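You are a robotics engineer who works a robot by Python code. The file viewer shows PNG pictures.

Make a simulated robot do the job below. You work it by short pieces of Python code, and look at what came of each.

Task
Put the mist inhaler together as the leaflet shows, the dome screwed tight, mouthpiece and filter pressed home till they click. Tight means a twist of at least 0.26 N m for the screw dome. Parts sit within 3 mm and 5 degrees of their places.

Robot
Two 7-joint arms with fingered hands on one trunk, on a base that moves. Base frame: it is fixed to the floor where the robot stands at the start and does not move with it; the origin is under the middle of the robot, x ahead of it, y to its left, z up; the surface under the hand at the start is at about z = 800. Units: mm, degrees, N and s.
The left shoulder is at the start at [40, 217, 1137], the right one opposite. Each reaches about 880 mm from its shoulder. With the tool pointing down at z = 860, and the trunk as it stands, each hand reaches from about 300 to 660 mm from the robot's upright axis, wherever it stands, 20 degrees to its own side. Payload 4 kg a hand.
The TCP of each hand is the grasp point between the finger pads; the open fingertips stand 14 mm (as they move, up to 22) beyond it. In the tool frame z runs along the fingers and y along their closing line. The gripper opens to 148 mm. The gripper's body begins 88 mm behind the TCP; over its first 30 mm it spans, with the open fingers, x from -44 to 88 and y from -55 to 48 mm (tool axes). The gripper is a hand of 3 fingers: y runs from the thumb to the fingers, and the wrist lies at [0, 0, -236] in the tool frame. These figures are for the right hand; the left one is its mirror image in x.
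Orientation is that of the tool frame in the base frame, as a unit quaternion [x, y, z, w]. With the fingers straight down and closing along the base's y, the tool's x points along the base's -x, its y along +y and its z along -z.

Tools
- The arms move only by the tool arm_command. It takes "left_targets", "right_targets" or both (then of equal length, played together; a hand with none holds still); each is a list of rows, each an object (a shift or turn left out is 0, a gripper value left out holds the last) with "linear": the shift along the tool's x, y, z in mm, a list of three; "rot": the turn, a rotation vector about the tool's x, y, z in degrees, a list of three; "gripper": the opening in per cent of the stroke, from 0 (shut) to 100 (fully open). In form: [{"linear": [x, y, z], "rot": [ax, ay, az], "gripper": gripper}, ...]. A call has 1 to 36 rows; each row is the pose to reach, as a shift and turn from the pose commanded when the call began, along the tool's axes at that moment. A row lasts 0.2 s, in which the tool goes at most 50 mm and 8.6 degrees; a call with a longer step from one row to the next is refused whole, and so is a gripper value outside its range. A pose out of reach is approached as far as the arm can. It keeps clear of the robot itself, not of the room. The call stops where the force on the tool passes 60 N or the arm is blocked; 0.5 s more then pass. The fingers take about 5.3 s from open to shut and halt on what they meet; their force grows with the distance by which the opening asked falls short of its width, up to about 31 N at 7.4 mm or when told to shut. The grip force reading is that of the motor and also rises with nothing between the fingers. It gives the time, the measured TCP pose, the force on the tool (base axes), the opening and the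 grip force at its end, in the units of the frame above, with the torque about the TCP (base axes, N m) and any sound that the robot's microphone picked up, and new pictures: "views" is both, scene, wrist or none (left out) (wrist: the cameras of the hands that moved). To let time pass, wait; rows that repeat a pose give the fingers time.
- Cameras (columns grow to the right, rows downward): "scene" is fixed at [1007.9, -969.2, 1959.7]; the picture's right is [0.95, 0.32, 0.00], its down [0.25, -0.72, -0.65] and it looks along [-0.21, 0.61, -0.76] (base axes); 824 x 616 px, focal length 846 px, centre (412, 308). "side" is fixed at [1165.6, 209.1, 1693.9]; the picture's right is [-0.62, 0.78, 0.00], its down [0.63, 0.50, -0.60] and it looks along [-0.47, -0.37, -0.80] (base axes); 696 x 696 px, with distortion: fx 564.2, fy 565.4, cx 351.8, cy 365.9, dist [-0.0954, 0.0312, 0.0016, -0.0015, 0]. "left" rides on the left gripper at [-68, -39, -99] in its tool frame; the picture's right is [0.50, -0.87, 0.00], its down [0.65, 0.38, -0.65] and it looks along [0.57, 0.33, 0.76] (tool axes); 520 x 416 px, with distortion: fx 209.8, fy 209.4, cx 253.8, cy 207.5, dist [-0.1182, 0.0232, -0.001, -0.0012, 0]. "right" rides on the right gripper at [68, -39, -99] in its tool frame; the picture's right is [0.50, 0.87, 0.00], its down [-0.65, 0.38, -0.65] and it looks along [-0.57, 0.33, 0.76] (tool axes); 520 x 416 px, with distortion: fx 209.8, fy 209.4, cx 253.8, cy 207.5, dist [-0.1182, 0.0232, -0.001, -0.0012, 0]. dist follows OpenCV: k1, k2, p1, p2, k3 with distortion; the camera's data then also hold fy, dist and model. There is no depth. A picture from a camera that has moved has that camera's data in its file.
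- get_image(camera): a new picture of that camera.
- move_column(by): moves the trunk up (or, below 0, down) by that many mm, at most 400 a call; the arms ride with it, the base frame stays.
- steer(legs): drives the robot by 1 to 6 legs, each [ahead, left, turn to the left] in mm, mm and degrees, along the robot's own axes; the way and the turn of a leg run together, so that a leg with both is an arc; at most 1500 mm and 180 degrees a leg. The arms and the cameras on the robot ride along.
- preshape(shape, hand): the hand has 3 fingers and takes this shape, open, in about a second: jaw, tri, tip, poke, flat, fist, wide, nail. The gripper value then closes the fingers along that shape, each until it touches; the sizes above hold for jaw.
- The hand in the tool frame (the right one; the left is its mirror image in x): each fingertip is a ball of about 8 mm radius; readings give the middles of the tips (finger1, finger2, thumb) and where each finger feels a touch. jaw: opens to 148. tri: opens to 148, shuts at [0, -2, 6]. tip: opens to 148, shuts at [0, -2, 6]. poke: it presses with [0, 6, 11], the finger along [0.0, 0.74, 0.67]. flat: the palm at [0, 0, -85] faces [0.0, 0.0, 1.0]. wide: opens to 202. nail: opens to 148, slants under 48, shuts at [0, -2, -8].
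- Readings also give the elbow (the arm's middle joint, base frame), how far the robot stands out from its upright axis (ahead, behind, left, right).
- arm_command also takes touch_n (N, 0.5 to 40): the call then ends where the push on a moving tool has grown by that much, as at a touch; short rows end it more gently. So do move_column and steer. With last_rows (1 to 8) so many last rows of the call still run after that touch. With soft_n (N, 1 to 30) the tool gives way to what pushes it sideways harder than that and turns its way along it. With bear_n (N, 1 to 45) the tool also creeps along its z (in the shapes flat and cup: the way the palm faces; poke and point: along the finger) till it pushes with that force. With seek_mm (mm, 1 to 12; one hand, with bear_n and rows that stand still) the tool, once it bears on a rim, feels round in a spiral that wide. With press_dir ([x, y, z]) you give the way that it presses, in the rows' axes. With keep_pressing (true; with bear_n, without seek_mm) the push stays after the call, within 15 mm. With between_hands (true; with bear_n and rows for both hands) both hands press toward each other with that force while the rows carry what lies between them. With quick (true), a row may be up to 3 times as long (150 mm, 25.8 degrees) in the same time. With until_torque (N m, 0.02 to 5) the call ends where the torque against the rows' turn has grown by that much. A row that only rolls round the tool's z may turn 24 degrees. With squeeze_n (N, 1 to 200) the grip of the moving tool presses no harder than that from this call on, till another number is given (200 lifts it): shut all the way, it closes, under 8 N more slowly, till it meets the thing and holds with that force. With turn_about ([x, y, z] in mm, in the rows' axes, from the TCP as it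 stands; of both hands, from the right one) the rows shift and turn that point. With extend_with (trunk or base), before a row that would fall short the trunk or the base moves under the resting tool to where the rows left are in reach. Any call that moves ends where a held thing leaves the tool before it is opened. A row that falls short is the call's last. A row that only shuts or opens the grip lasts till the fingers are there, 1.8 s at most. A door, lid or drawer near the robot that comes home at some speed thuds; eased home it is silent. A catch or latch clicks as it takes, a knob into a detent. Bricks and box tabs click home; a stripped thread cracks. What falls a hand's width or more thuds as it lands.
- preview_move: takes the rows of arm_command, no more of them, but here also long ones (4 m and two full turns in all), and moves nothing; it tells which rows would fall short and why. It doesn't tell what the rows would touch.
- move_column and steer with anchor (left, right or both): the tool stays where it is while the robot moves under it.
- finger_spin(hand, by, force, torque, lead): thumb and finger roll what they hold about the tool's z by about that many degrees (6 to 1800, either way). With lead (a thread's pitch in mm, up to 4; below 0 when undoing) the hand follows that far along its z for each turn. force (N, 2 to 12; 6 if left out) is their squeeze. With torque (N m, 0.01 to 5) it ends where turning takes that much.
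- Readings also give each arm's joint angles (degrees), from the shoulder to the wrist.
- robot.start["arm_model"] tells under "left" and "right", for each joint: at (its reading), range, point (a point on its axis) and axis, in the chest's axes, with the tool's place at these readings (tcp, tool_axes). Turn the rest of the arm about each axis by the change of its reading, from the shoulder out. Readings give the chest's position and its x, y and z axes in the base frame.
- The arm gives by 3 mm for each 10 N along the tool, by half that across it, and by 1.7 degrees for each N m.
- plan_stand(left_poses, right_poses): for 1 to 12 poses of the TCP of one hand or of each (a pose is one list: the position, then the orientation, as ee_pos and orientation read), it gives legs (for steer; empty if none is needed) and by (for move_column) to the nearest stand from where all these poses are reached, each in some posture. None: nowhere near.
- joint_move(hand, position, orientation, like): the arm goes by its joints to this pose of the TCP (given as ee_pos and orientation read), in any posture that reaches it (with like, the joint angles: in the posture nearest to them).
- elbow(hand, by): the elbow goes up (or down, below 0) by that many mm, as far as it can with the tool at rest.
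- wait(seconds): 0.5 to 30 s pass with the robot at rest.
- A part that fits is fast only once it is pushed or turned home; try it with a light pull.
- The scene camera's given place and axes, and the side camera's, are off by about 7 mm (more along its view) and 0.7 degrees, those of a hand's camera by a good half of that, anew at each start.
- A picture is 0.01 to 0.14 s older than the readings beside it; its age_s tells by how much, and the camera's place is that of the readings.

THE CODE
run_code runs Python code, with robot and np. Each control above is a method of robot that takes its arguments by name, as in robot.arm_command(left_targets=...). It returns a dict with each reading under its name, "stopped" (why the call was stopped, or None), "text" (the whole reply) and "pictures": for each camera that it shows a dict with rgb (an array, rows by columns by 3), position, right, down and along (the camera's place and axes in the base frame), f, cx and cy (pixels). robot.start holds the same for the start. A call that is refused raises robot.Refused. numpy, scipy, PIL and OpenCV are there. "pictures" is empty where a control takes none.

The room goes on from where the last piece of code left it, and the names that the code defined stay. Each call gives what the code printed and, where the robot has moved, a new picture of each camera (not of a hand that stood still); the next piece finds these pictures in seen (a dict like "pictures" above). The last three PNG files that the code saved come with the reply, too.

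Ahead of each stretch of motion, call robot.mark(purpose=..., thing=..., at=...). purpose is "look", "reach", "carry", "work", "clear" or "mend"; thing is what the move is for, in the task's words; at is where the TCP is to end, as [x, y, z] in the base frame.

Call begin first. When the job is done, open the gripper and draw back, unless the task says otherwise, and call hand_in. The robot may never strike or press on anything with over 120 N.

Request:
begin()

```text
The code runs in /workdir/runs/start0.
time: 0.0
left_ee_pos: [517.0, 28.0, 1080.9]
left_orientation: [0.001, 1.0, 0.001, 0.0]
left_wrist_force: [-0.2, 1.1, 0.7]
left_ft_torque: [-0.01, -0.02, 0.0]
left_opening: 147.7
left_gripper_force: 0.2
left_shape: jaw
left_fingertips: [[-70.8, 41.0, 6.2], [70.9, 40.2, 5.2], [-0.3, -81.6, 6.0]]
left_joint angles: [114.5, 12.8, -95.7, 78.2, -105.6, 116.3, -63.7]
left_elbow: [371.0, 268.5, 1283.0]
right_ee_pos: [388.8, -348.3, 1101.0]
right_orientation: [0.0, 1.0, 0.001, 0.0]
right_wrist_force: [0.7, -0.1, -0.3]
right_ft_torque: [0.01, 0.0, -0.02]
right_opening: 148.0
right_gripper_force: 0.1
right_shape: jaw
right_fingertips: [[71.4, 40.7, 6.0], [-70.5, 40.6, 6.4], [-0.3, -82.1, 6.4]]
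right_joint angles: [112.2, 63.3, -78.9, 111.1, -131.7, 152.0, 80.0]
right_elbow: [213.3, -529.8, 1215.9]
trunk travel left (down, up): [-307.0, 199.0]
robot x, y, heading: [2.2, 0.5, 0.3]
stands out: [612.0, 276.0, 334.0, 603.0]
chest position: [4.9, -2.4, 1136.5]
chest axes: [[1.0, 0.0, -0.0043], [0.0, 1.0, 0.0015], [0.0043, -0.0015, 1.0]]
at 0 s; pictures: scene, right, left, side
```

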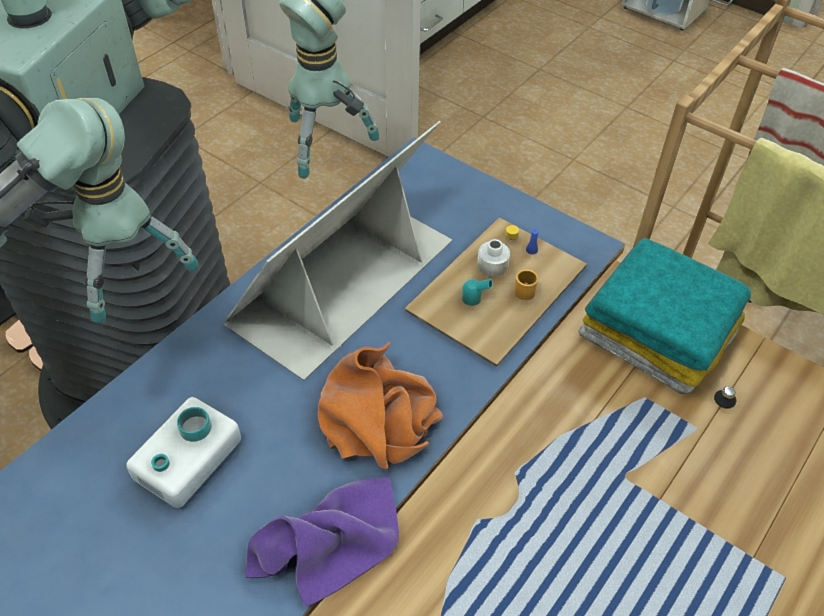

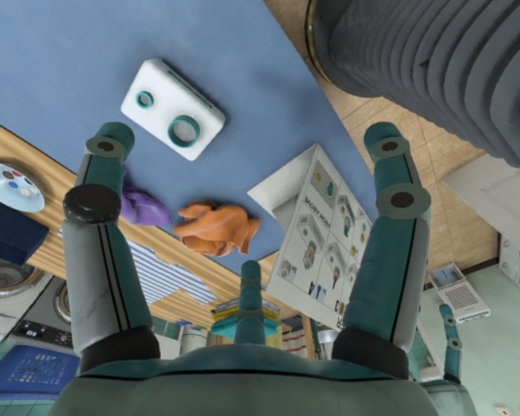

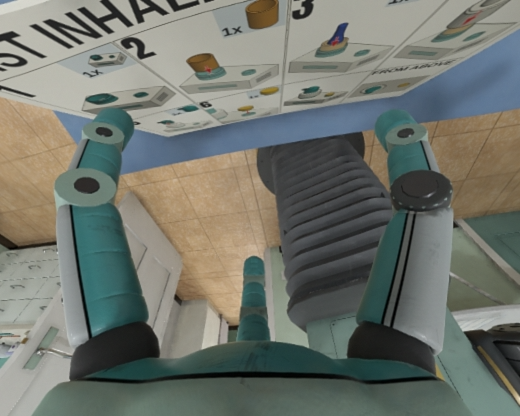

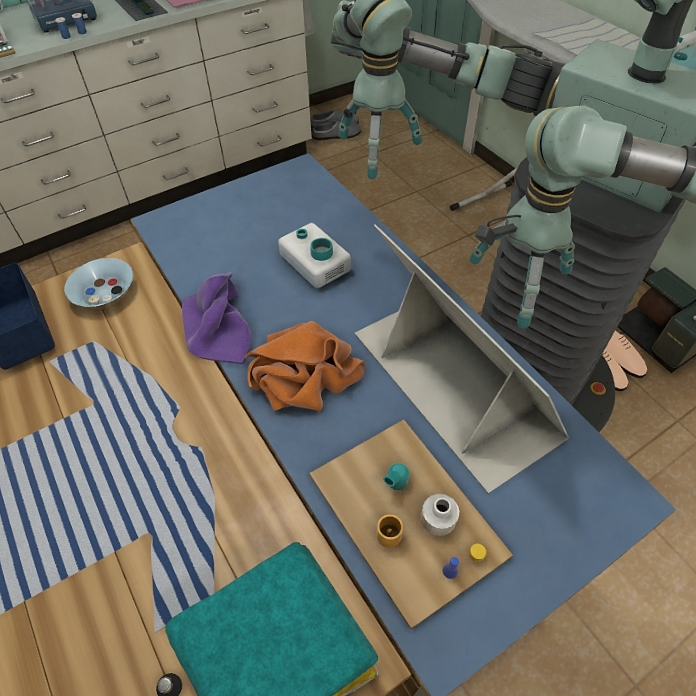

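```python
import numpy as np, cv2, json
from PIL import Image
S=robot.start
print(S.keys())
for k,v in S['pictures'].items():
    print(k,{a:(b if a!='rgb' else b.shape) for a,b in v.items()})
print(json.dumps(S['arm_model'],default=lambda x: np.array(x).tolist()))
def save(img,name,sc=1,box=None):
    if box is not None:
        img=img[box[1]:box[3],box[0]:box[2]]
    im=cv2.resize(np.ascontiguousarray(img),None,fx=sc,fy=sc,interpolation=cv2.INTER_CUBIC)
    Image.fromarray(im).save(name)
P=S['pictures']
save(P['left']['rgb'],'a.png',3,(0,0,520,200))
save(P['right']['rgb'],'b.png',5,(230,120,400,340))
save(P['scene']['rgb'],'c.png',6,(400,200,600,370))
```

```text
dict_keys(['stopped', 'text', 'time', 'left_ee_pos', 'left_orientation', 'left_wrist_force', 'left_ft_torque', 'left_opening', 'left_gripper_force', 'left_shape', 'left_fingertips', 'left_joint angles', 'left_elbow', 'right_ee_pos', 'right_orientation', 'right_wrist_force', 'right_ft_torque', 'right_opening', 'right_gripper_force', 'right_shape', 'right_fingertips', 'right_joint angles', 'right_elbow', 'trunk travel left (down, up)', 'robot x, y, heading', 'stands out', 'chest position', 'chest axes', 'pictures', 'arm_model'])
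scene {'position': array([1007.9, -969.2, 1959.7]), 'right': array([0.9457, 0.3249, 0.    ]), 'down': array([ 0.2483, -0.7227, -0.645 ]), 'along': array([-0.2096,  0.61  , -0.7642]), 'f': 846.2, 'cx': 412.0, 'cy': 308.0, 'age_s': 0.027, 'rgb': (616, 824, 3)}
right {'position': array([ 321.2, -386.7, 1200.3]), 'right': array([-0.4993,  0.8664,  0.001 ]), 'down': array([0.6562, 0.3773, 0.6535]), 'along': array([ 0.5658,  0.327 , -0.7569]), 'f': 209.8, 'cx': 253.8, 'cy': 207.5, 'fy': 209.4, 'dist': array([-0.1182,  0.0232, -0.001 , -0.0012,  0.    ]), 'model': 'radial', 'age_s': 0.037, 'rgb': (416, 520, 3)}
left {'position': array([ 585.9,  -10.9, 1179. ]), 'right': array([-5.005e-01, -8.657e-01, -2.000e-04]), 'down': array([-0.6539,  0.3779,  0.6554]), 'along': array([-0.5672,  0.3282, -0.7553]), 'f': 209.8, 'cx': 253.8, 'cy': 207.5, 'fy': 209.4, 'dist': array([-0.1182,  0.0232, -0.001 , -0.0012,  0.    ]), 'model': 'radial', 'age_s': 0.022, 'rgb': (416, 520, 3)}
side {'position': array([1165.6,  209.1, 1693.9]), 'right': array([-0.6222,  0.7828,  0.    ]), 'down': array([ 0.6283,  0.4994, -0.5965]), 'along': array([-0.4669, -0.3711, -0.8026]), 'f': 564.2, 'cx': 351.8, 'cy': 365.9, 'fy': 565.4, 'dist': array([-0.0954,  0.0312,  0.0016, -0.0015,  0.    ]), 'model': 'radial', 'age_s': 0.035, 'rgb': (696, 696, 3)}
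{"left": {"at": [114.49, 12.83, -95.69, 78.21, -105.63, 116.28, -63.66], "range": [[-66.0, 170.0], [-23.0, 147.0], [-147.0, 147.0], [2.0, 144.0], [-164.0, 164.0], [-164.0, 164.0], [-172.0, 172.0]], "point": [[35.1, 148.2, 0.8], [35.1, 218.3, 0.6], [132.1, 242.7, 45.3], [365.8, 270.5, 149.6], [427.5, 202.6, 169.4], [506.5, 31.8, 185.8], [506.9, 31.7, 130.8]], "axis": [[0.0, -1.0, 0.0015], [-0.4184, 0.0014, 0.9082], [-0.8856, -0.2228, -0.4076], [0.3964, 0.0953, -0.9131], [-0.418, 0.9042, -0.0871], [0.3801, 0.7772, 0.5016], [-0.0079, 0.0021, 1.0]], "slides": [false, false, false, false, false, false, false], "tcp": [508.3, 31.3, -49.9], "tool_axes": [[-1.0, -0.0001, -0.0079], [-0.0001, 1.0, -0.0021], [0.0079, -0.0021, -1.0]]}, "right": {"at": [112.16, 63.33, -78.9, 111.14, -131.68, 152.04, 80.02], "range": [[-66.0, 170.0], [-23.0, 147.0], [-147.0, 147.0], [2.0, 144.0], [-164.0, 164.0], [-164.0, 164.0], [-172.0, 172.0]], "point": [[35.1, -144.7, 1.2], [35.1, -214.8, 1.3], [80.5, -312.7, 20.2], [208.8, -527.8, 79.7], [276.2, -482.9, 127.0], [377.8, -344.3, 205.3], [378.3, -344.4, 150.3]], "axis": [[0.0, -1.0, 0.0015], [0.3813, -0.0014, -0.9245], [0.4149, -0.8934, 0.1725], [-0.5332, -0.0851, 0.8417], [0.538, 0.7337, 0.415], [0.1538, 0.852, -0.5005], [0.0076, -0.0017, -1.0]], "slides": [false, false, false, false, false, false, false], "tcp": [379.6, -344.7, -30.3], "tool_axes": [[-1.0, 0.0, -0.0076], [0.0, 1.0, -0.0017], [0.0076, -0.0017, -1.0]]}}
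at 0 s; pictures: a.png, b.png, c.png
```

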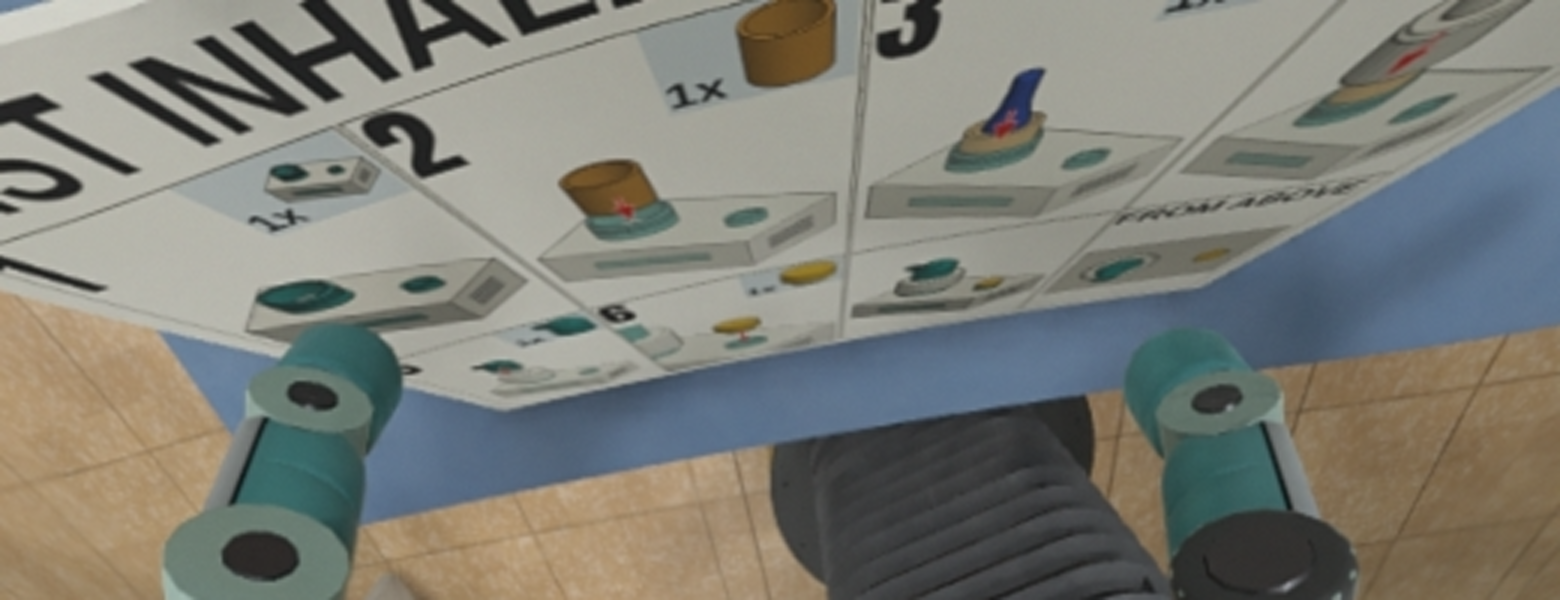

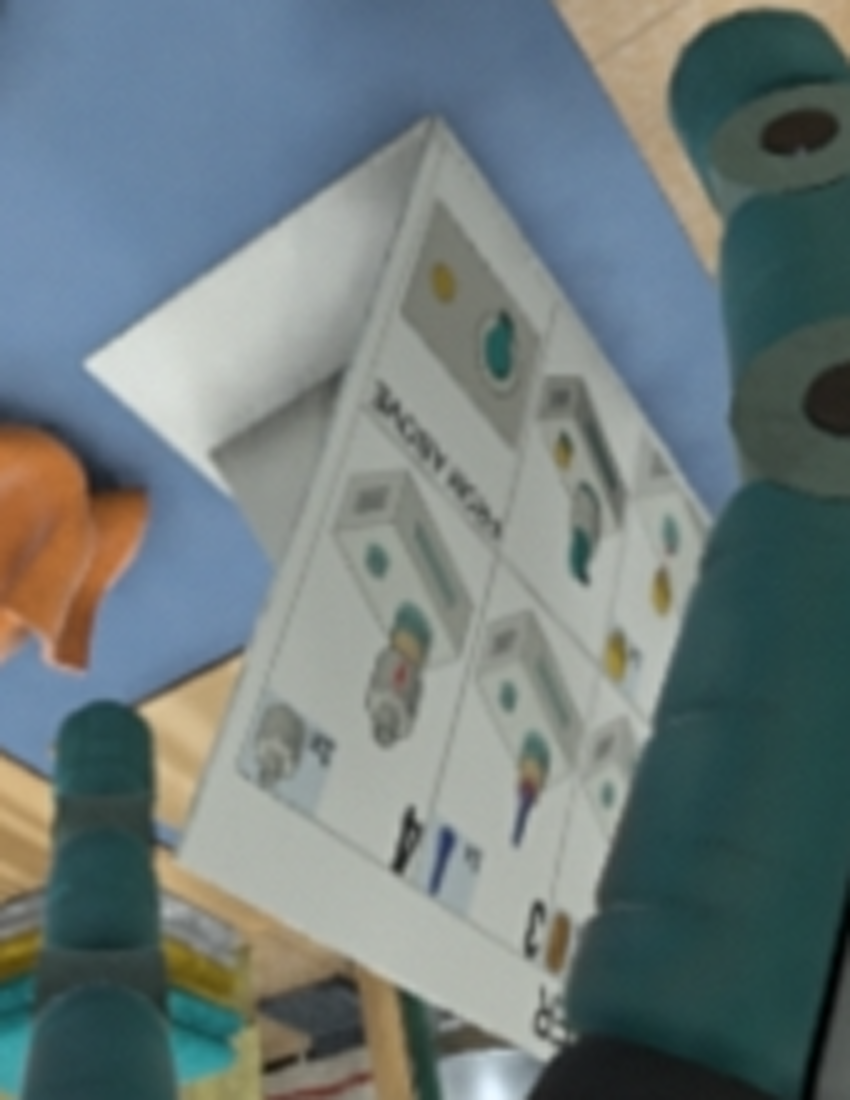

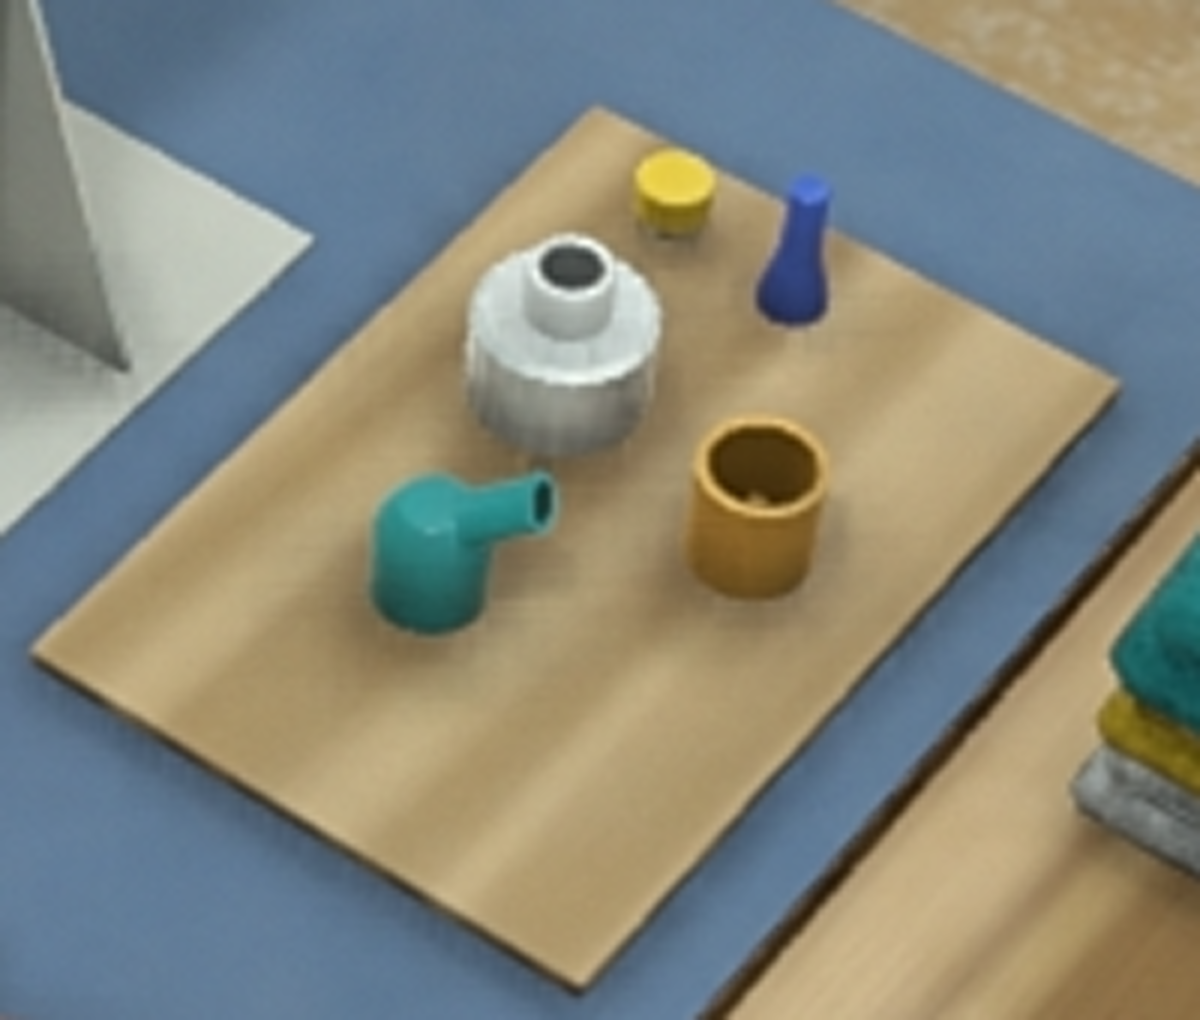

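```python
save(P['side']['rgb'],'a.png',6,(340,440,520,600))
save(P['side']['rgb'],'b.png',10,(265,210,365,300))
save(P['scene']['rgb'],'c.png',8,(115,385,255,515))
```

```text
at 0 s; pictures: a.png, b.png, c.png
```

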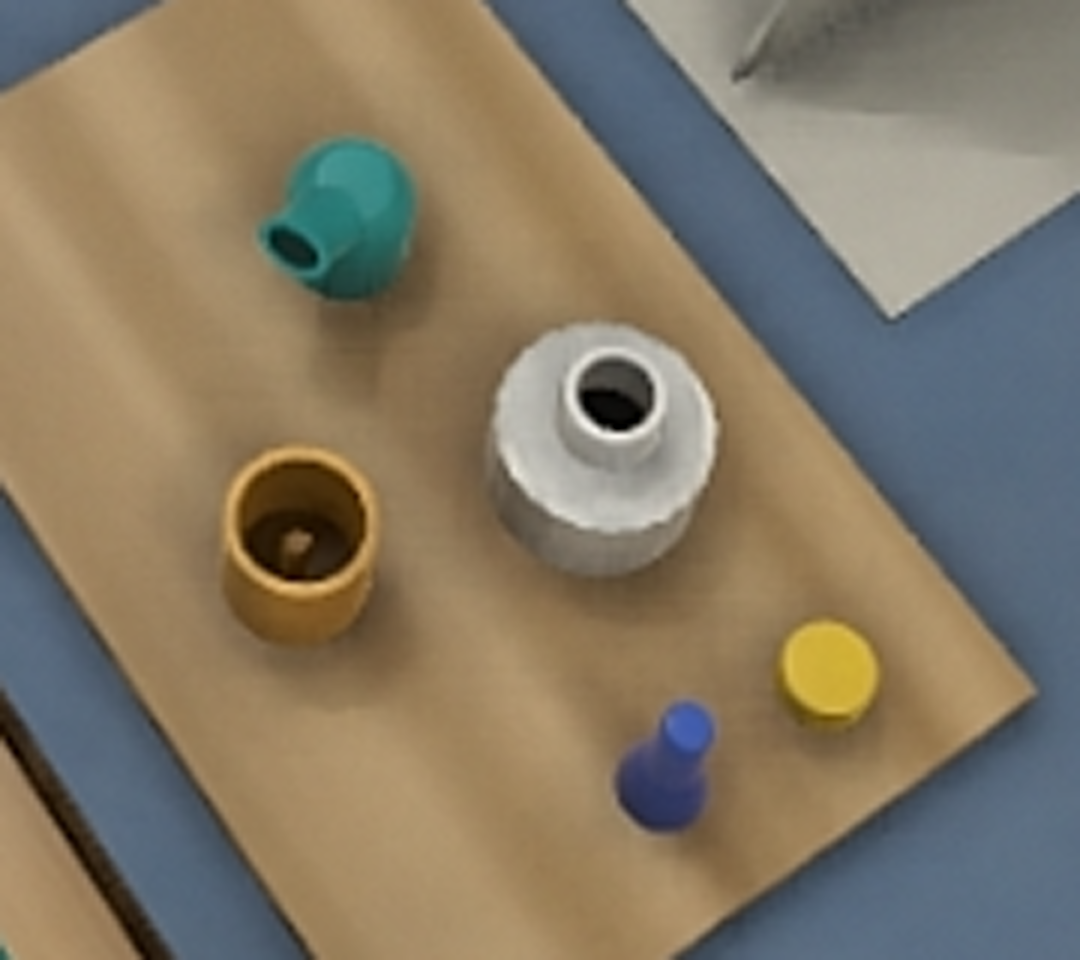

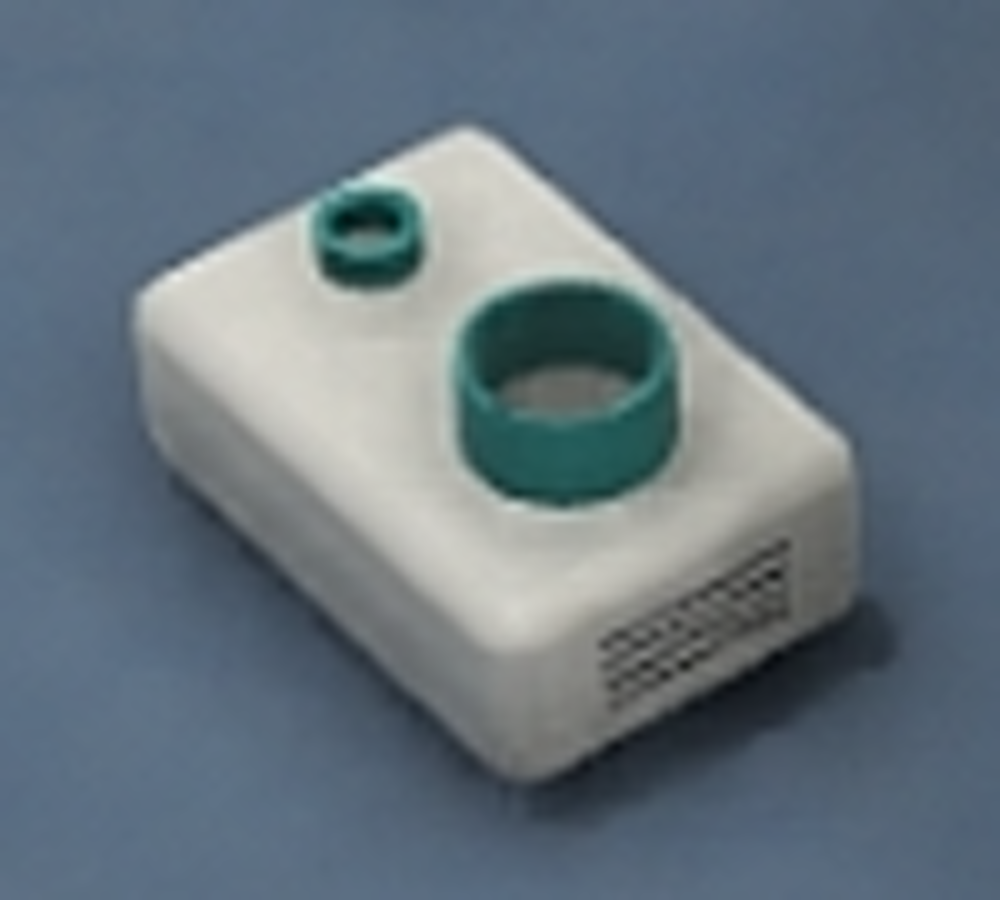

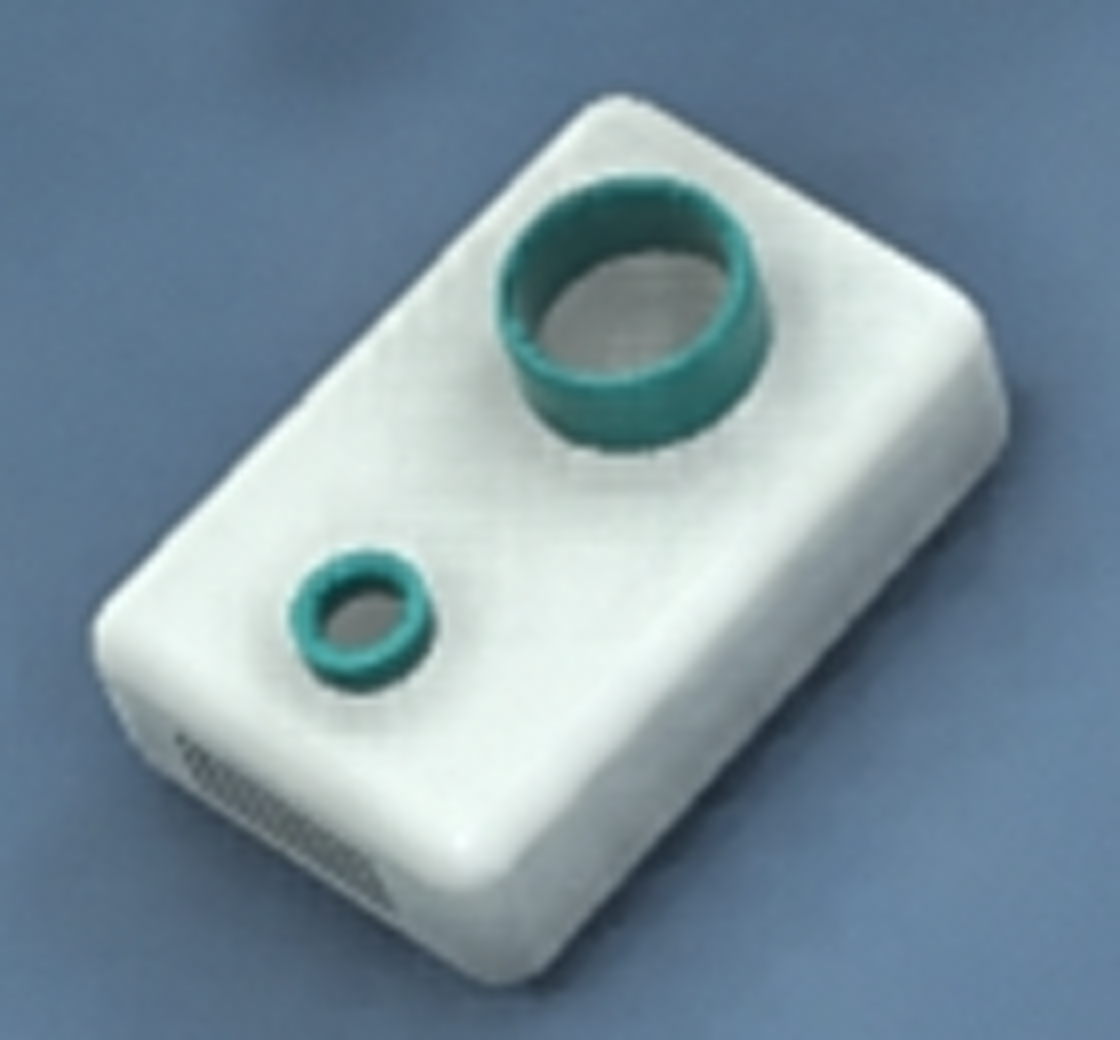

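```python
from scipy.spatial.transform import Rotation as Rot
from scipy.optimize import least_squares
def camR(c): return np.array([c['right'],c['down'],c['along']]).T
def ray(c,u,v):
    fy=c.get('fy',c['f'])
    if 'dist' in c and c['dist'] is not None:
        K=np.array([[c['f'],0,c['cx']],[0,fy,c['cy']],[0,0,1]])
        p=cv2.undistortPointsIter(np.array([[[u,v]]],float),K,np.array(c['dist'],float),None,None,(cv2.TERM_CRITERIA_COUNT|cv2.TERM_CRITERIA_EPS,100,1e-10))[0,0]
    else: p=[(u-c['cx'])/c['f'],(v-c['cy'])/fy]
    d=camR(c)@np.array([p[0],p[1],1]); return np.array(c['position'],float),d/np.linalg.norm(d)
def proj(c,X):
    X=np.atleast_2d(np.array(X,float)); q=(X-c['position'])@camR(c)
    x=q[:,0]/q[:,2]; y=q[:,1]/q[:,2]
    if 'dist' in c and c['dist'] is not None:
        k1,k2,p1,p2,k3=c['dist']; r2=x*x+y*y; s=1+k1*r2+k2*r2*r2+k3*r2**3
        x,y=x*s+2*p1*x*y+p2*(r2+2*x*x), y*s+p1*(r2+2*y*y)+2*p2*x*y
    return np.stack([c['f']*x+c['cx'],c.get('fy',c['f'])*y+c['cy']],1)
def onz(c,u,v,z):
    o,d=ray(c,u,v); return o+d*(z-o[2])/d[2]
def tri(*obs):
    A=np.zeros((3,3));b=np.zeros(3);rs=[]
    for c,u,v in obs:
        o,d=ray(c,u,v);M=np.eye(3)-np.outer(d,d);A+=M;b+=M@o;rs.append((o,M))
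    X=np.linalg.solve(A,b); return X.round(1),[round(float(np.linalg.norm(M@(X-o))),1) for o,M in rs]
sc,sd=P['scene'],P['side']
np.set_printoptions(suppress=True,precision=2,linewidth=160)
s1=lambda U,V:(sc,400+U/6,200+V/6); d1=lambda U,V:(sd,340+U/6,440+V/6)
s2=lambda U,V:(sc,115+U/8,385+V/8); d2=lambda U,V:(sd,265+U/10,210+V/10)
pts={'filter':(s1(675,177),d1(829,668)),'nozzle':(s1(811,188),d1(688,727)),'dome':(s1(573,265),d1(615,392)),'cup':(s1(761,464),d1(300,520)),
'mouth_tip':(s1(543,501),d1(292,248)),'bigring':(s2(627,283),d2(567,352)),'smallring':(s2(361,611),d2(368,222)),
'board1':(s1(597,105),d1(1037,690)),'board2':(s1(1120,381),(sd,414,626)),'board3':(s1(580,985),(sd,310,473)),'board4':(s1(31,652),(sd,404,420)),
'standbase1':(s1(314,238),d1(891,320)),'standbase2':((sc,304,378),(sd,355,333)),'standtop1':((sc,440,122),(sd,549,398)),'standtop2':((sc,268,259),(sd,375,225)),}
for k,o in pts.items(): print(k,*tri(*o))
print(onz(sc,224,323,800),onz(sd,569,437,800))
print('table',onz(sc,425,143,800),onz(sd,675,510,800),onz(sd,307,154,800),onz(sd,131,218,800),onz(sc,624,243,800))
```

```text
filter [815.4 185.9 821.7] [1.9, 1.9]
nozzle [861.2 166.5 849.8] [1.9, 1.9]
dome [801.4 103.6 856.8] [1.6, 1.6]
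cup [874.2  56.5 841.4] [2.7, 2.7]
mouth_tip [818.4  11.6 852.4] [2.2, 2.2]
bigring [ 473.6 -422.   876.1] [2.3, 2.3]
smallring [ 456.5 -495.1  863.7] [3.2, 3.2]
board1 [778.2 232.9 799.7] [1.2, 1.2]
board2 [964.4 168.8 797.4] [0.2, 0.2]
board3 [ 869.1 -116.6  801.1] [2.7, 2.7]
board4 [681.1 -51.  801.2] [2.1, 2.1]
standbase1 [708.2 146.6 796.6] [1.8, 1.8]
standbase2 [ 572.8 -250.6  802.1] [3.4, 3.4]
standtop1 [ 670.8  159.6 1058.4] [0.1, 0.1]
standtop2 [ 537.1 -237.5 1066.2] [2.2, 2.2]
[ 386.95 -184.23  800.  ] [524.3  208.14 800.  ]
table [565.61 403.9  800.  ] [540.4  419.66 800.  ] [ 146.71 -760.16  800.  ] [ 628.28 -926.3   800.  ] [1021.3   242.84  800.  ]
at 0 s; pictures: none, as the robot has not moved
```

```python
TL=np.array([671,160,1061.]);TR=np.array([535,-237,1063.]);BL=np.array([523,210,802.]);BR=np.array([387,-186,802.])
def rectify(c,TL,TR,BL,W,H):
    a,b=np.meshgrid(np.linspace(-.03,1.03,W),np.linspace(-.03,1.03,H))
    X=TL+a[...,None]*(TR-TL)+b[...,None]*(BL-TL)
    uv=proj(c,X.reshape(-1,3)).reshape(H,W,2).astype(np.float32)-0.5
    return cv2.remap(np.ascontiguousarray(c['rgb']),uv[...,0],uv[...,1],cv2.INTER_CUBIC)
def avgimg(cam,n=6):
    cs=[robot.get_image(camera=cam)['pictures'][cam] for i in range(n)]
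    c=dict(cs[-1]); c['rgb']=np.mean([x['rgb'].astype(float) for x in cs],0).round().astype(np.uint8); return c
R0=avgimg('right');L0=avgimg('left');SC0=avgimg('scene');SD0=avgimg('side')
save(rectify(R0,TL,TR,BL,1260,900),'a.png');save(rectify(L0,TL,TR,BL,1260,900),'b.png')
q=[0,1,0,0]
parts=[[874,56,835],[861,166,840],[801,104,830],[815,186,820],[790,10,830]]
places=[[474,-422,900],[456,-495,870]]
print(robot.plan_stand(left_poses=[p+q for p in parts])['text'])
print(robot.plan_stand(left_poses=[p+q for p in parts+places])['text'])
print(robot.plan_stand(right_poses=[p+q for p in parts+places])['text'])
```

```text
legs: [[150.0, 150.0, 0.0], [0.0, 0.0, -60.0]]
by: 0.0
legs: [[150.0, 150.0, 0.0], [0.0, 0.0, -90.0]]
by: 0.0
legs: [[150.0, 150.0, 0.0], [0.0, 0.0, 60.0]]
by: 0.0
at 0 s; pictures: scene, side, a.png, b.png
```

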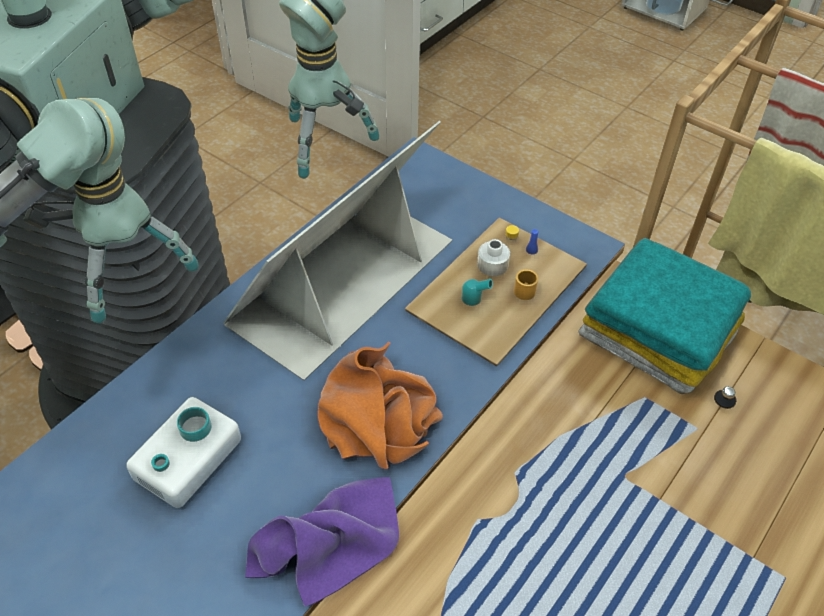

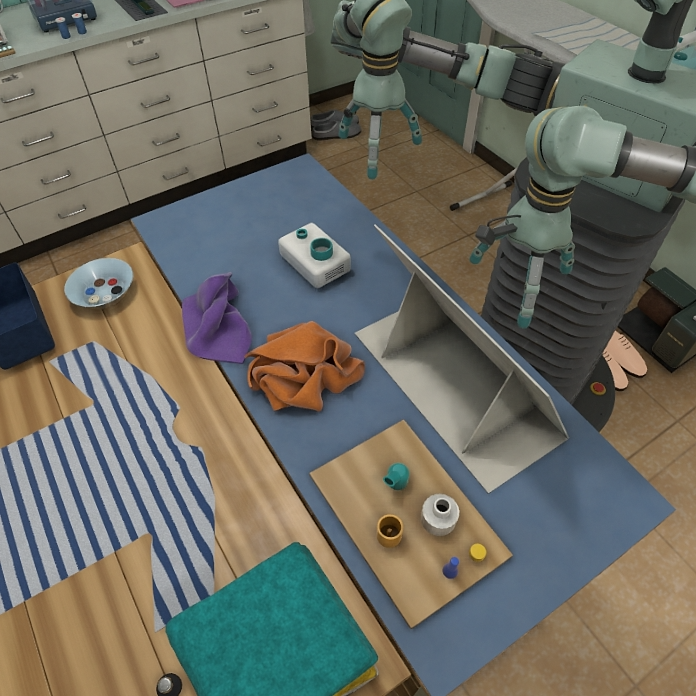

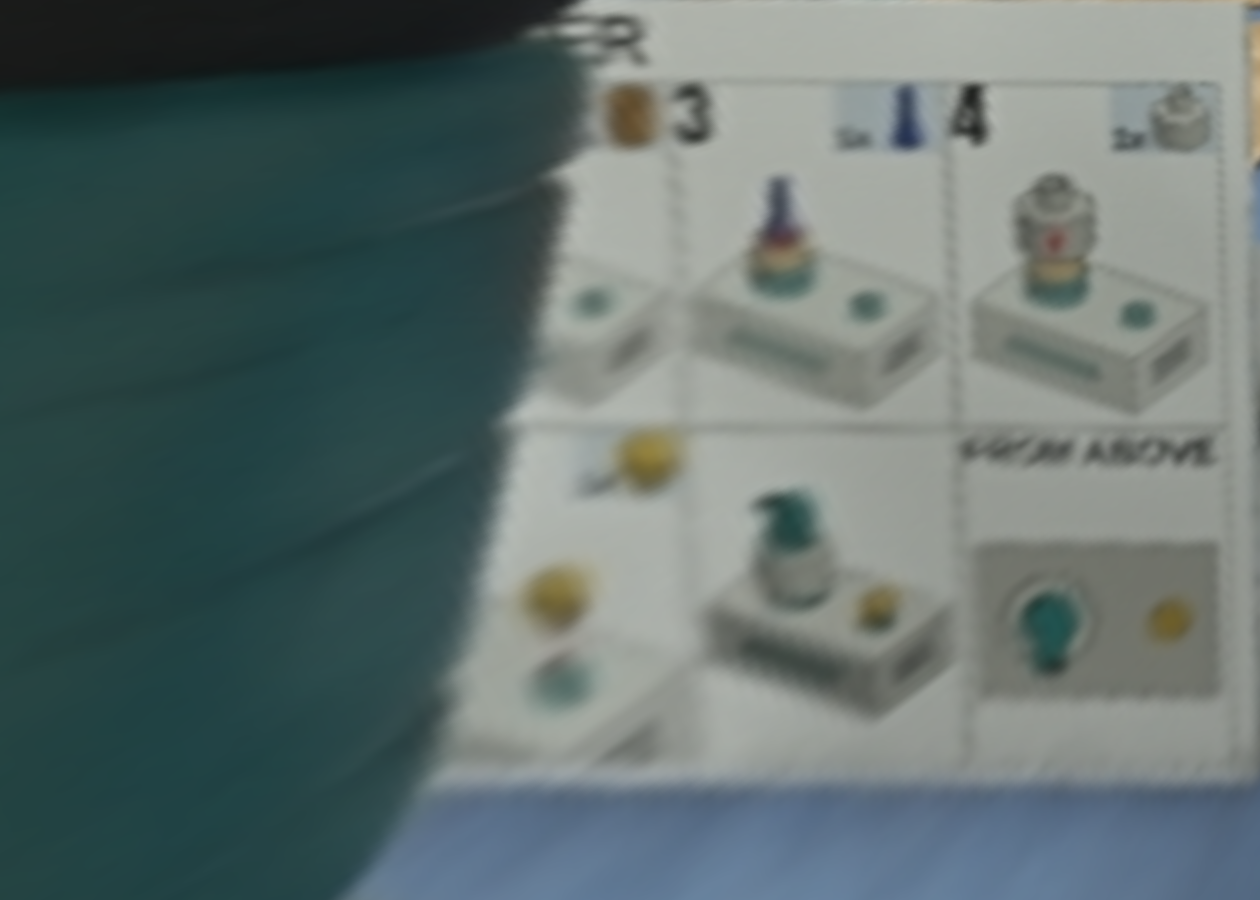

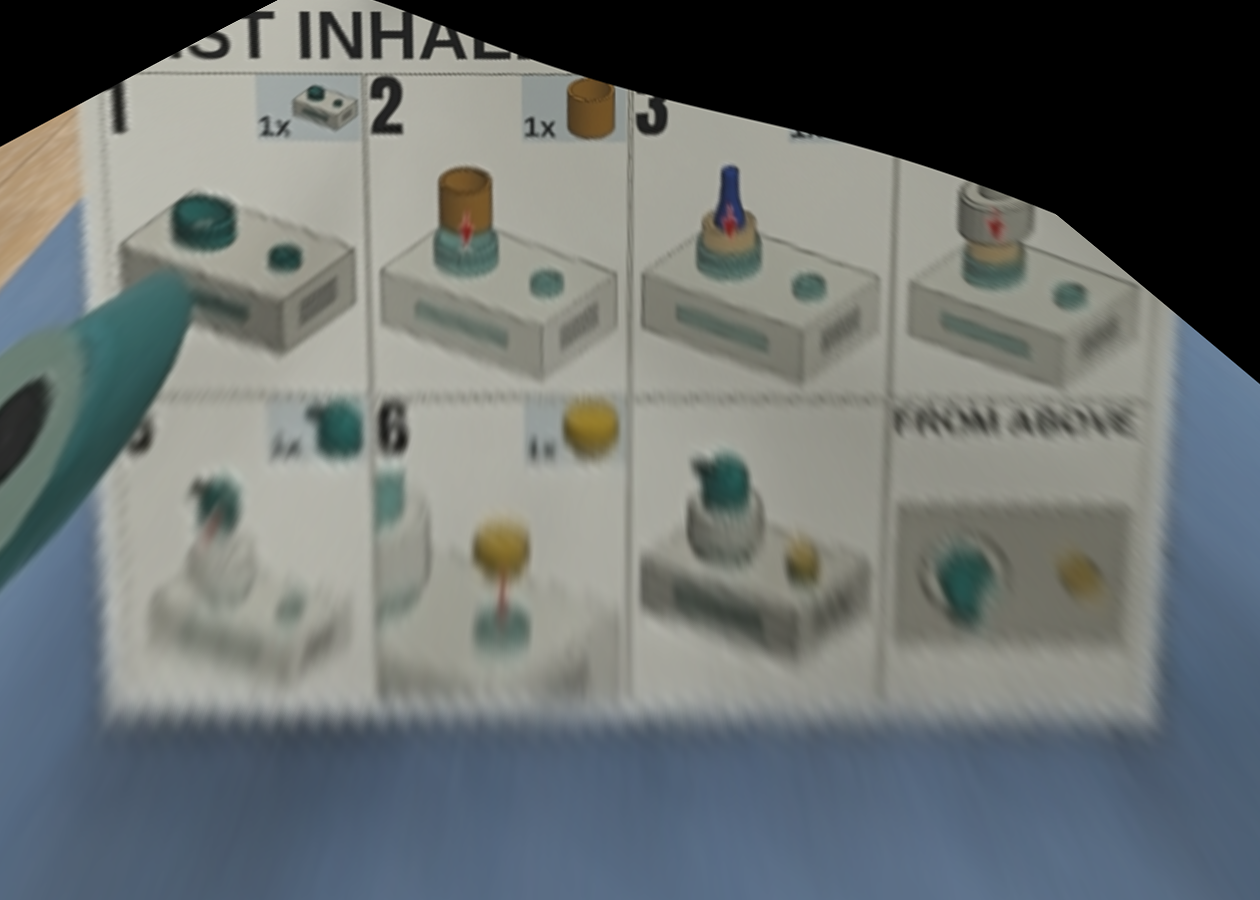

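```python
AM=S['arm_model']
def fk(q,side='left'):
    m=AM[side]; R=np.eye(3);t=np.zeros(3);pts=[];axs=[]
    for i in range(7):
        p=np.array(m['point'][i]);a=np.array(m['axis'][i]);a=a/np.linalg.norm(a)
        pts.append(R@p+t);axs.append(R@a)
        Ri=Rot.from_rotvec(a*np.radians(q[i]-m['at'][i])).as_matrix()
        t=R@(p-Ri@p)+t;R=R@Ri
    return R@np.array(m['tcp'])+t,R@np.array(m['tool_axes']).T,np.array(pts),np.array(axs)
def Rdown(yaw): return Rot.from_euler('z',yaw,degrees=True).as_matrix()@np.diag([-1.,1,-1])
def Rz(a): return Rot.from_euler('z',a,degrees=True).as_matrix()
rng=np.array(AM['left']['range'])
def ik(p,R,q0,cp,cR,side='left',it=60):
    q=np.array(q0,float);pt=cR.T@(np.array(p)-cp);Rt=cR.T@R
    for k in range(it):
        x,Rx,pts,axs=fk(q,side)
        e=np.r_[(pt-x)/300,Rot.from_matrix(Rt@Rx.T).as_rotvec()]
        if np.linalg.norm(e)<1e-4:break
        J=np.r_[np.cross(axs,x-pts).T/300,axs.T]
        dq=J.T@np.linalg.solve(J@J.T+1e-3*np.eye(6),e)
        dq*=min(1,0.2/np.abs(dq).max())
        q=np.clip(q+np.degrees(dq),rng[:,0]+1,rng[:,1]-1)
    return q,np.linalg.norm(e)*300,pts@cR.T+cp
def segd(a,b,c,d):
    A=a+np.linspace(0,1,40)[:,None]*(b-a);B=c+np.linspace(0,1,60)[:,None]*(d-c)
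    return np.linalg.norm(A[:,None]-B[None],axis=2).min()
def clear(pts): return min(segd(pts[1],pts[3],TL,TR),segd(pts[3],pts[5],TL,TR))
nn=np.array([.948,-.317,0]);uu=np.array([.317,.948,0])
print('floor pts',[onz(sd,*p,0).round() for p in [(452,207),(690,275),(470,150),(640,300),(600,425)]],[onz(sc,*p,0).round() for p in [(235,82),(390,160),(40,400),(15,340)]])
for u0 in (80,130,180):
  for hd in (-60,-75,-90):
    for dz in (190,):
        b=nn*85+uu*u0; cp=np.array([b[0],b[1],1136.5+dz]);cR=Rz(hd)
        q=np.array(S['left_joint angles']);print('stand',b.round(),hd,dz)
        for nm,p in zip(['cup','noz','dome','filt','mouth','big','small'],parts+places):
            qq,e,pts=ik(p,Rdown(hd+30),q,cp,cR)
            print('  ',nm,qq.round(),round(e,1),'elbow',pts[3].round(),'clr',round(clear(pts)))
print(robot.preview_move(left_targets=[{'linear':[0,0,-50]}]))
```

```text
floor pts [array([-862., -788.,    0.]), array([-1148.,   288.,     0.]), array([-1345.,  -974.,     0.]), array([-849.,  163.,    0.]), array([-164.,  275.,    0.])] [array([-560., 1464.,    0.]), array([ 173., 1221.,    0.]), array([-398.,  -56.,    0.]), array([-592.,  100.,    0.])]
stand [106.  49.   0.] -60 190
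   cup [  61.   64. -108.   43.  -79.   61. -105.] 0.0 elbow [ 665.  150. 1231.] clr 138
   noz [  65.   76. -124.   52.  -64.   50. -112.] 0.0 elbow [ 662.  218. 1265.] clr 145
   dome [  67.   78. -119.   73.  -89.   47.  -82.] 0.0 elbow [ 661.  227. 1274.] clr 112
   filt [  68.   81. -130.   66.  -67.   39. -101.] 0.0 elbow [ 656.  246. 1277.] clr 122
   mouth [  65.   70. -109.   72. -100.   55.  -72.] 0.0 elbow [ 668.  178. 1253.] clr 122
   big [  74.   10.  -99.   53. -120.   85.  -39.] 0.0 elbow [ 515. -160. 1225.] clr 134
   small [  70.  -14. -101.    4. -109.   82.  -64.] 28.2 elbow [ 404. -206. 1205.] clr 169
stand [106.  49.   0.] -75 190
   cup [  70.   80. -144.   52.  -39.   44. -130.] 0.0 elbow [ 688.   96. 1275.] clr 172
   noz [ 139.  120. -146.   55. -126.   81. -134.] 1.2 elbow [ 615.  244. 1184.] clr 105
   dome [  81.   94. -146.   77.  -72.   33. -102.] 0.0 elbow [ 675.  180. 1303.] clr 123
   filt [ 126.  123. -146.   67. -119.   71. -124.] 3.3 elbow [ 595.  284. 1198.] clr 101
   mouth [  76.   87. -135.   79.  -84.   38.  -85.] 0.0 elbow [ 686.  130. 1296.] clr 141
   big [  75.   33. -100.   75. -122.   82.  -39.] 0.0 elbow [ 575. -182. 1238.] clr 139
   small [  71.   16.  -98.   42. -116.   81.  -55.] 0.0 elbow [ 484. -237. 1210.] clr 147
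stand [106.  49.   0.] -90 190
   cup [ 124.  121. -146.   51. -107.   70. -142.] 0.0 elbow [ 647.  141. 1209.] clr 120
   noz [ 114.  128. -139.   49. -101.   68. -154.] 0.0 elbow [ 623.  196. 1218.] clr 113
   dome [ 102.  127. -144.   74.  -99.   53. -125.] 0.0 elbow [ 627.  208. 1258.] clr 102
   filt [ 107.  132. -144.   61.  -94.   56. -145.] 0.0 elbow [ 606.  230. 1236.] clr 100
   mouth [ 107.  119. -146.   80. -107.   56. -109.] 9.4 elbow [ 651.  162. 1255.] clr 122
   big [  74.   55. -102.   91. -122.   77.  -43.] 0.0 elbow [ 607. -209. 1258.] clr 155
   small [  71.   42. -100.   67. -116.   76.  -53.] 0.0 elbow [ 546. -261. 1229.] clr 158
stand [122.  96.   0.] -60 190
   cup [  63.   62. -105.   47.  -87.   62.  -97.] 0.0 elbow [ 682.  181. 1230.] clr 139
   noz [  67.   75. -119.   60.  -78.   51.  -99.] 0.0 elbow [ 680.  259. 1267.] clr 155
   dome [  66.   75. -114.   77.  -98.   50.  -73.] 0.0 elbow [ 680.  256. 1266.] clr 115
   filt [  66.   80. -123.   72.  -83.   42.  -86.] 0.0 elbow [ 674.  286. 1275.] clr 130
   mouth [  65.   65. -106.   73. -105.   59.  -67.] 0.0 elbow [ 684.  198. 1243.] clr 123
   big [  73.   -7.  -98.   20. -116.   86.  -57.] 0.0 elbow [ 436. -158. 1220.] clr 149
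   small [  72.  -10. -103.   19. -109.   79.  -52.] 63.1 elbow [ 385. -166. 1207.] clr 166
stand [122.  96.   0.] -75 190
   cup [  69.   80. -134.   57.  -58.   44. -114.] 0.0 elbow [ 704.  138. 1277.] clr 174
   noz [  76.   90. -146.   64.  -49.   37. -125.] 0.0 elbow [ 697.  205. 1299.] clr 163
   dome [  85.   92. -146.   82.  -85.   35.  -88.] 0.0 elbow [ 696.  211. 1301.] clr 125
   filt [  72.   93. -146.   75.  -54.   26. -115.] 0.0 elbow [ 692.  224. 1304.] clr 131
   mouth [  70.   83. -125.   81.  -93.   42.  -76.] 0.0 elbow [ 704.  156. 1288.] clr 142
   big [  75.   24.  -99.   60. -119.   83.  -46.] 0.0 elbow [ 546. -170. 1233.] clr 136
   small [  71.   -0. -101.    9. -105.   81.  -73.] 15.9 elbow [ 430. -216. 1208.] clr 161
stand [122.  96.   0.] -90 190
   cup [ 126.  120. -146.   58. -114.   72. -132.] 0.6 elbow [ 664.  182. 1206.] clr 119
   noz [ 110.  127. -140.   60. -102.   64. -140.] 0.0 elbow [ 644.  244. 1233.] clr 132
   dome [ 100.  122. -146.   81. -101.   50. -112.] 0.4 elbow [ 659.  232. 1269.] clr 111
   filt [ 103.  129. -146.   71.  -96.   52. -131.] 0.0 elbow [ 633.  267. 1252.] clr 116
   mouth [  83.  101. -146.   84.  -83.   32.  -96.] 8.8 elbow [ 702.  118. 1308.] clr 149
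   big [  74.   48. -101.   79. -119.   78.  -48.] 0.0 elbow [ 590. -195. 1250.] clr 148
   small [  71.   32.  -98.   50. -113.   78.  -63.] 0.0 elbow [ 509. -245. 1219.] clr 150
stand [138. 144.   0.] -60 190
   cup [  63.   59. -103.   49.  -93.   64.  -90.] 0.0 elbow [ 696.  206. 1225.] clr 141
   noz [  66.   73. -113.   65.  -88.   53.  -88.] 0.0 elbow [ 698.  294. 1263.] clr 163
   dome [  65.   71. -110.   78. -104.   54.  -66.] 0.0 elbow [ 699.  280. 1257.] clr 117
   filt [  65.   77. -117.   77.  -94.   45.  -75.] 0.0 elbow [ 693.  318. 1269.] clr 136
   mouth [  65.   60. -103.   72. -108.   62.  -63.] 0.0 elbow [ 698.  214. 1233.] clr 122
   big [  74.   -9. -103.   21. -109.   82.  -52.] 32.0 elbow [ 411. -122. 1222.] clr 149
   small [  72.  -13. -103.   16. -108.   79.  -52.] 102.7 elbow [ 380. -123. 1211.] clr 158
stand [138. 144.   0.] -75 190
   cup [  67.   78. -124.   61.  -71.   47. -102.] 0.0 elbow [ 720.  173. 1272.] clr 173
   noz [  83.   90. -146.   70.  -67.   38. -108.] 0.0 elbow [ 714.  246. 1300.] clr 170
   dome [  76.   88. -134.   85.  -93.   38.  -77.] 0.0 elbow [ 717.  234. 1298.] clr 128
   filt [  79.   93. -146.   81.  -76.   29.  -93.] 0.0 elbow [ 710.  265. 1302.] clr 137
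   mouth [  67.   79. -118.   82.  -99.   46.  -70.] 0.0 elbow [ 720.  178. 1277.] clr 142
   big [  74.   12.  -98.   37. -115.   84.  -58.] 0.0 elbow [ 494. -158. 1226.] clr 138
   small [  71.   -5. -100.    3. -105.   81.  -75.] 52.7 elbow [ 419. -174. 1207.] clr 155
stand [138. 144.   0.] -90 190
   cup [ 133.  121. -146.   63. -124.   78. -126.] 7.5 elbow [ 679.  216. 1191.] clr 117
   noz [ 108.  124. -142.   69. -102.   61. -128.] 0.0 elbow [ 670.  279. 1245.] clr 149
   dome [ 101.  117. -146.   86. -106.   49. -101.] 14.4 elbow [ 688.  254. 1273.] clr 122
   filt [ 103.  127. -146.   78. -103.   51. -118.] 1.2 elbow [ 658.  303. 1256.] clr 127
   mouth [  85.   97. -146.   86.  -90.   35.  -86.] 0.0 elbow [ 720.  139. 1304.] clr 149
   big [  75.   39. -100.   65. -116.   80.  -55.] 0.0 elbow [ 565. -181. 1243.] clr 142
   small [  71.   16. -100.   16. -103.   80.  -83.] 4.8 elbow [ 398. -232. 1199.] clr 177
{'stopped': None, 'text': 'every row is in reach\nleft fingertips at the last pose, as now bent (base frame): [[587.0, 70.0, 1126.0], [445.0, 70.0, 1126.0], [516.0, -53.0, 1126.0]]', 'every row is in reach': '', 'left fingertips at the last pose, as now bent (base frame)': [[587.0, 70.0, 1126.0], [445.0, 70.0, 1126.0], [516.0, -53.0, 1126.0]], 'pictures': {}}
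at 0 s; pictures: scene, side
```

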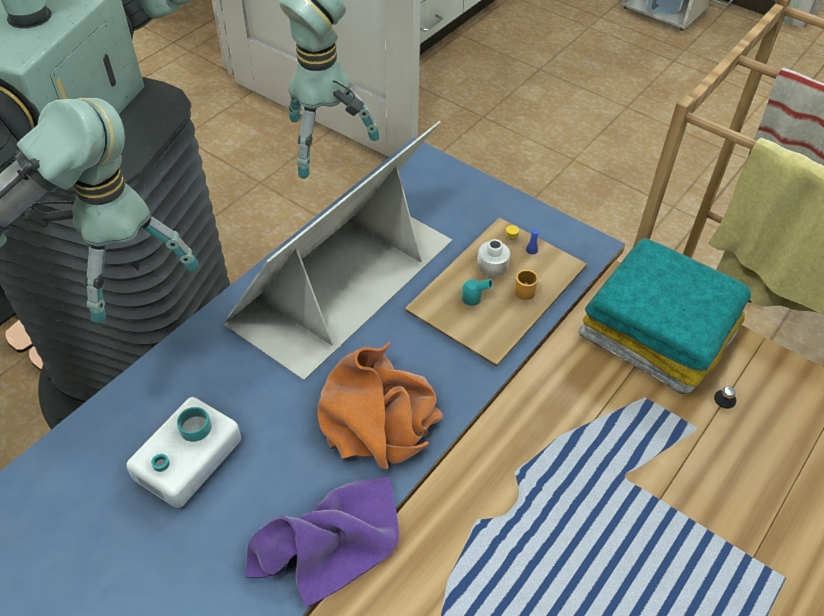

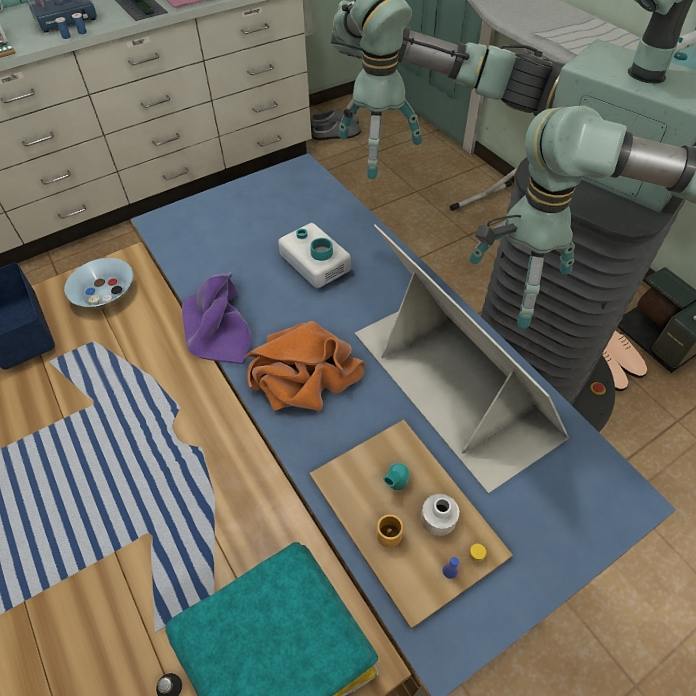

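```python
def pose(r,s='left'): return np.array(r[s+'_ee_pos'],float),Rot.from_quat(r[s+'_orientation']).as_matrix()
def tipsW(r,s='left'):
    p,R=pose(r,s); return np.array(r[s+'_fingertips'])@R.T+p
def crop(c,cen,half,scl,marks=(),curves=(),grid=False):
    x0=int(round(cen[0]))-half;y0=int(round(cen[1]))-half
    im=cv2.copyMakeBorder(np.ascontiguousarray(c['rgb']),300,300,300,300,cv2.BORDER_CONSTANT)[y0+300:y0+300+2*half,x0+300:x0+300+2*half]
    im=cv2.resize(im,None,fx=scl,fy=scl,interpolation=cv2.INTER_CUBIC)
    for m in marks:
        cv2.drawMarker(im,(int((m[0]-x0)*scl),int((m[1]-y0)*scl)),(255,0,0),cv2.MARKER_CROSS,10,1)
    for cu in curves:
        for m in cu: cv2.circle(im,(int((m[0]-x0)*scl),int((m[1]-y0)*scl)),1,(255,0,0),-1)
    cv2.putText(im,f'{x0},{y0} x{scl}',(3,14),cv2.FONT_HERSHEY_SIMPLEX,0.5,(255,255,0),1)
    return im
def tile(ims,n):
    while len(ims)%n: ims=ims+[np.zeros_like(ims[0])]
    return np.vstack([np.hstack(ims[i:i+n]) for i in range(0,len(ims),n)])
def sph(c,X,r,n=24):
    d=X-c['position'];D=np.linalg.norm(d);d=d/D;a=np.cross(d,[0.1,0.2,1]);a/=np.linalg.norm(a);b=np.cross(d,a)
    t=np.linspace(0,2*np.pi,n,endpoint=False)[:,None];rr=r*D/np.sqrt(D*D-r*r)
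    return proj(c,X+rr*(np.cos(t)*a+np.sin(t)*b))
ims=[]
for c in (SC0,SD0):
    for s in('left','right'):
        for X in tipsW(S,s):
            uv=proj(c,X)[0];ims.append(crop(c,uv,22,7,[uv],[sph(c,X,8)]))
save(tile(ims,3),'a.png')
ims=[]
for c,s in((L0,'left'),(R0,'right')):
    for X in tipsW(S,s):
        uv=proj(c,X)[0];ims.append(crop(c,uv,36,6,[uv],[sph(c,X,8)]))
save(tile(ims,3),'b.png')
save(R0['rgb'],'c.png',8,(110,50,235,170))
```

```text
at 0 s; pictures: a.png, b.png, c.png
```

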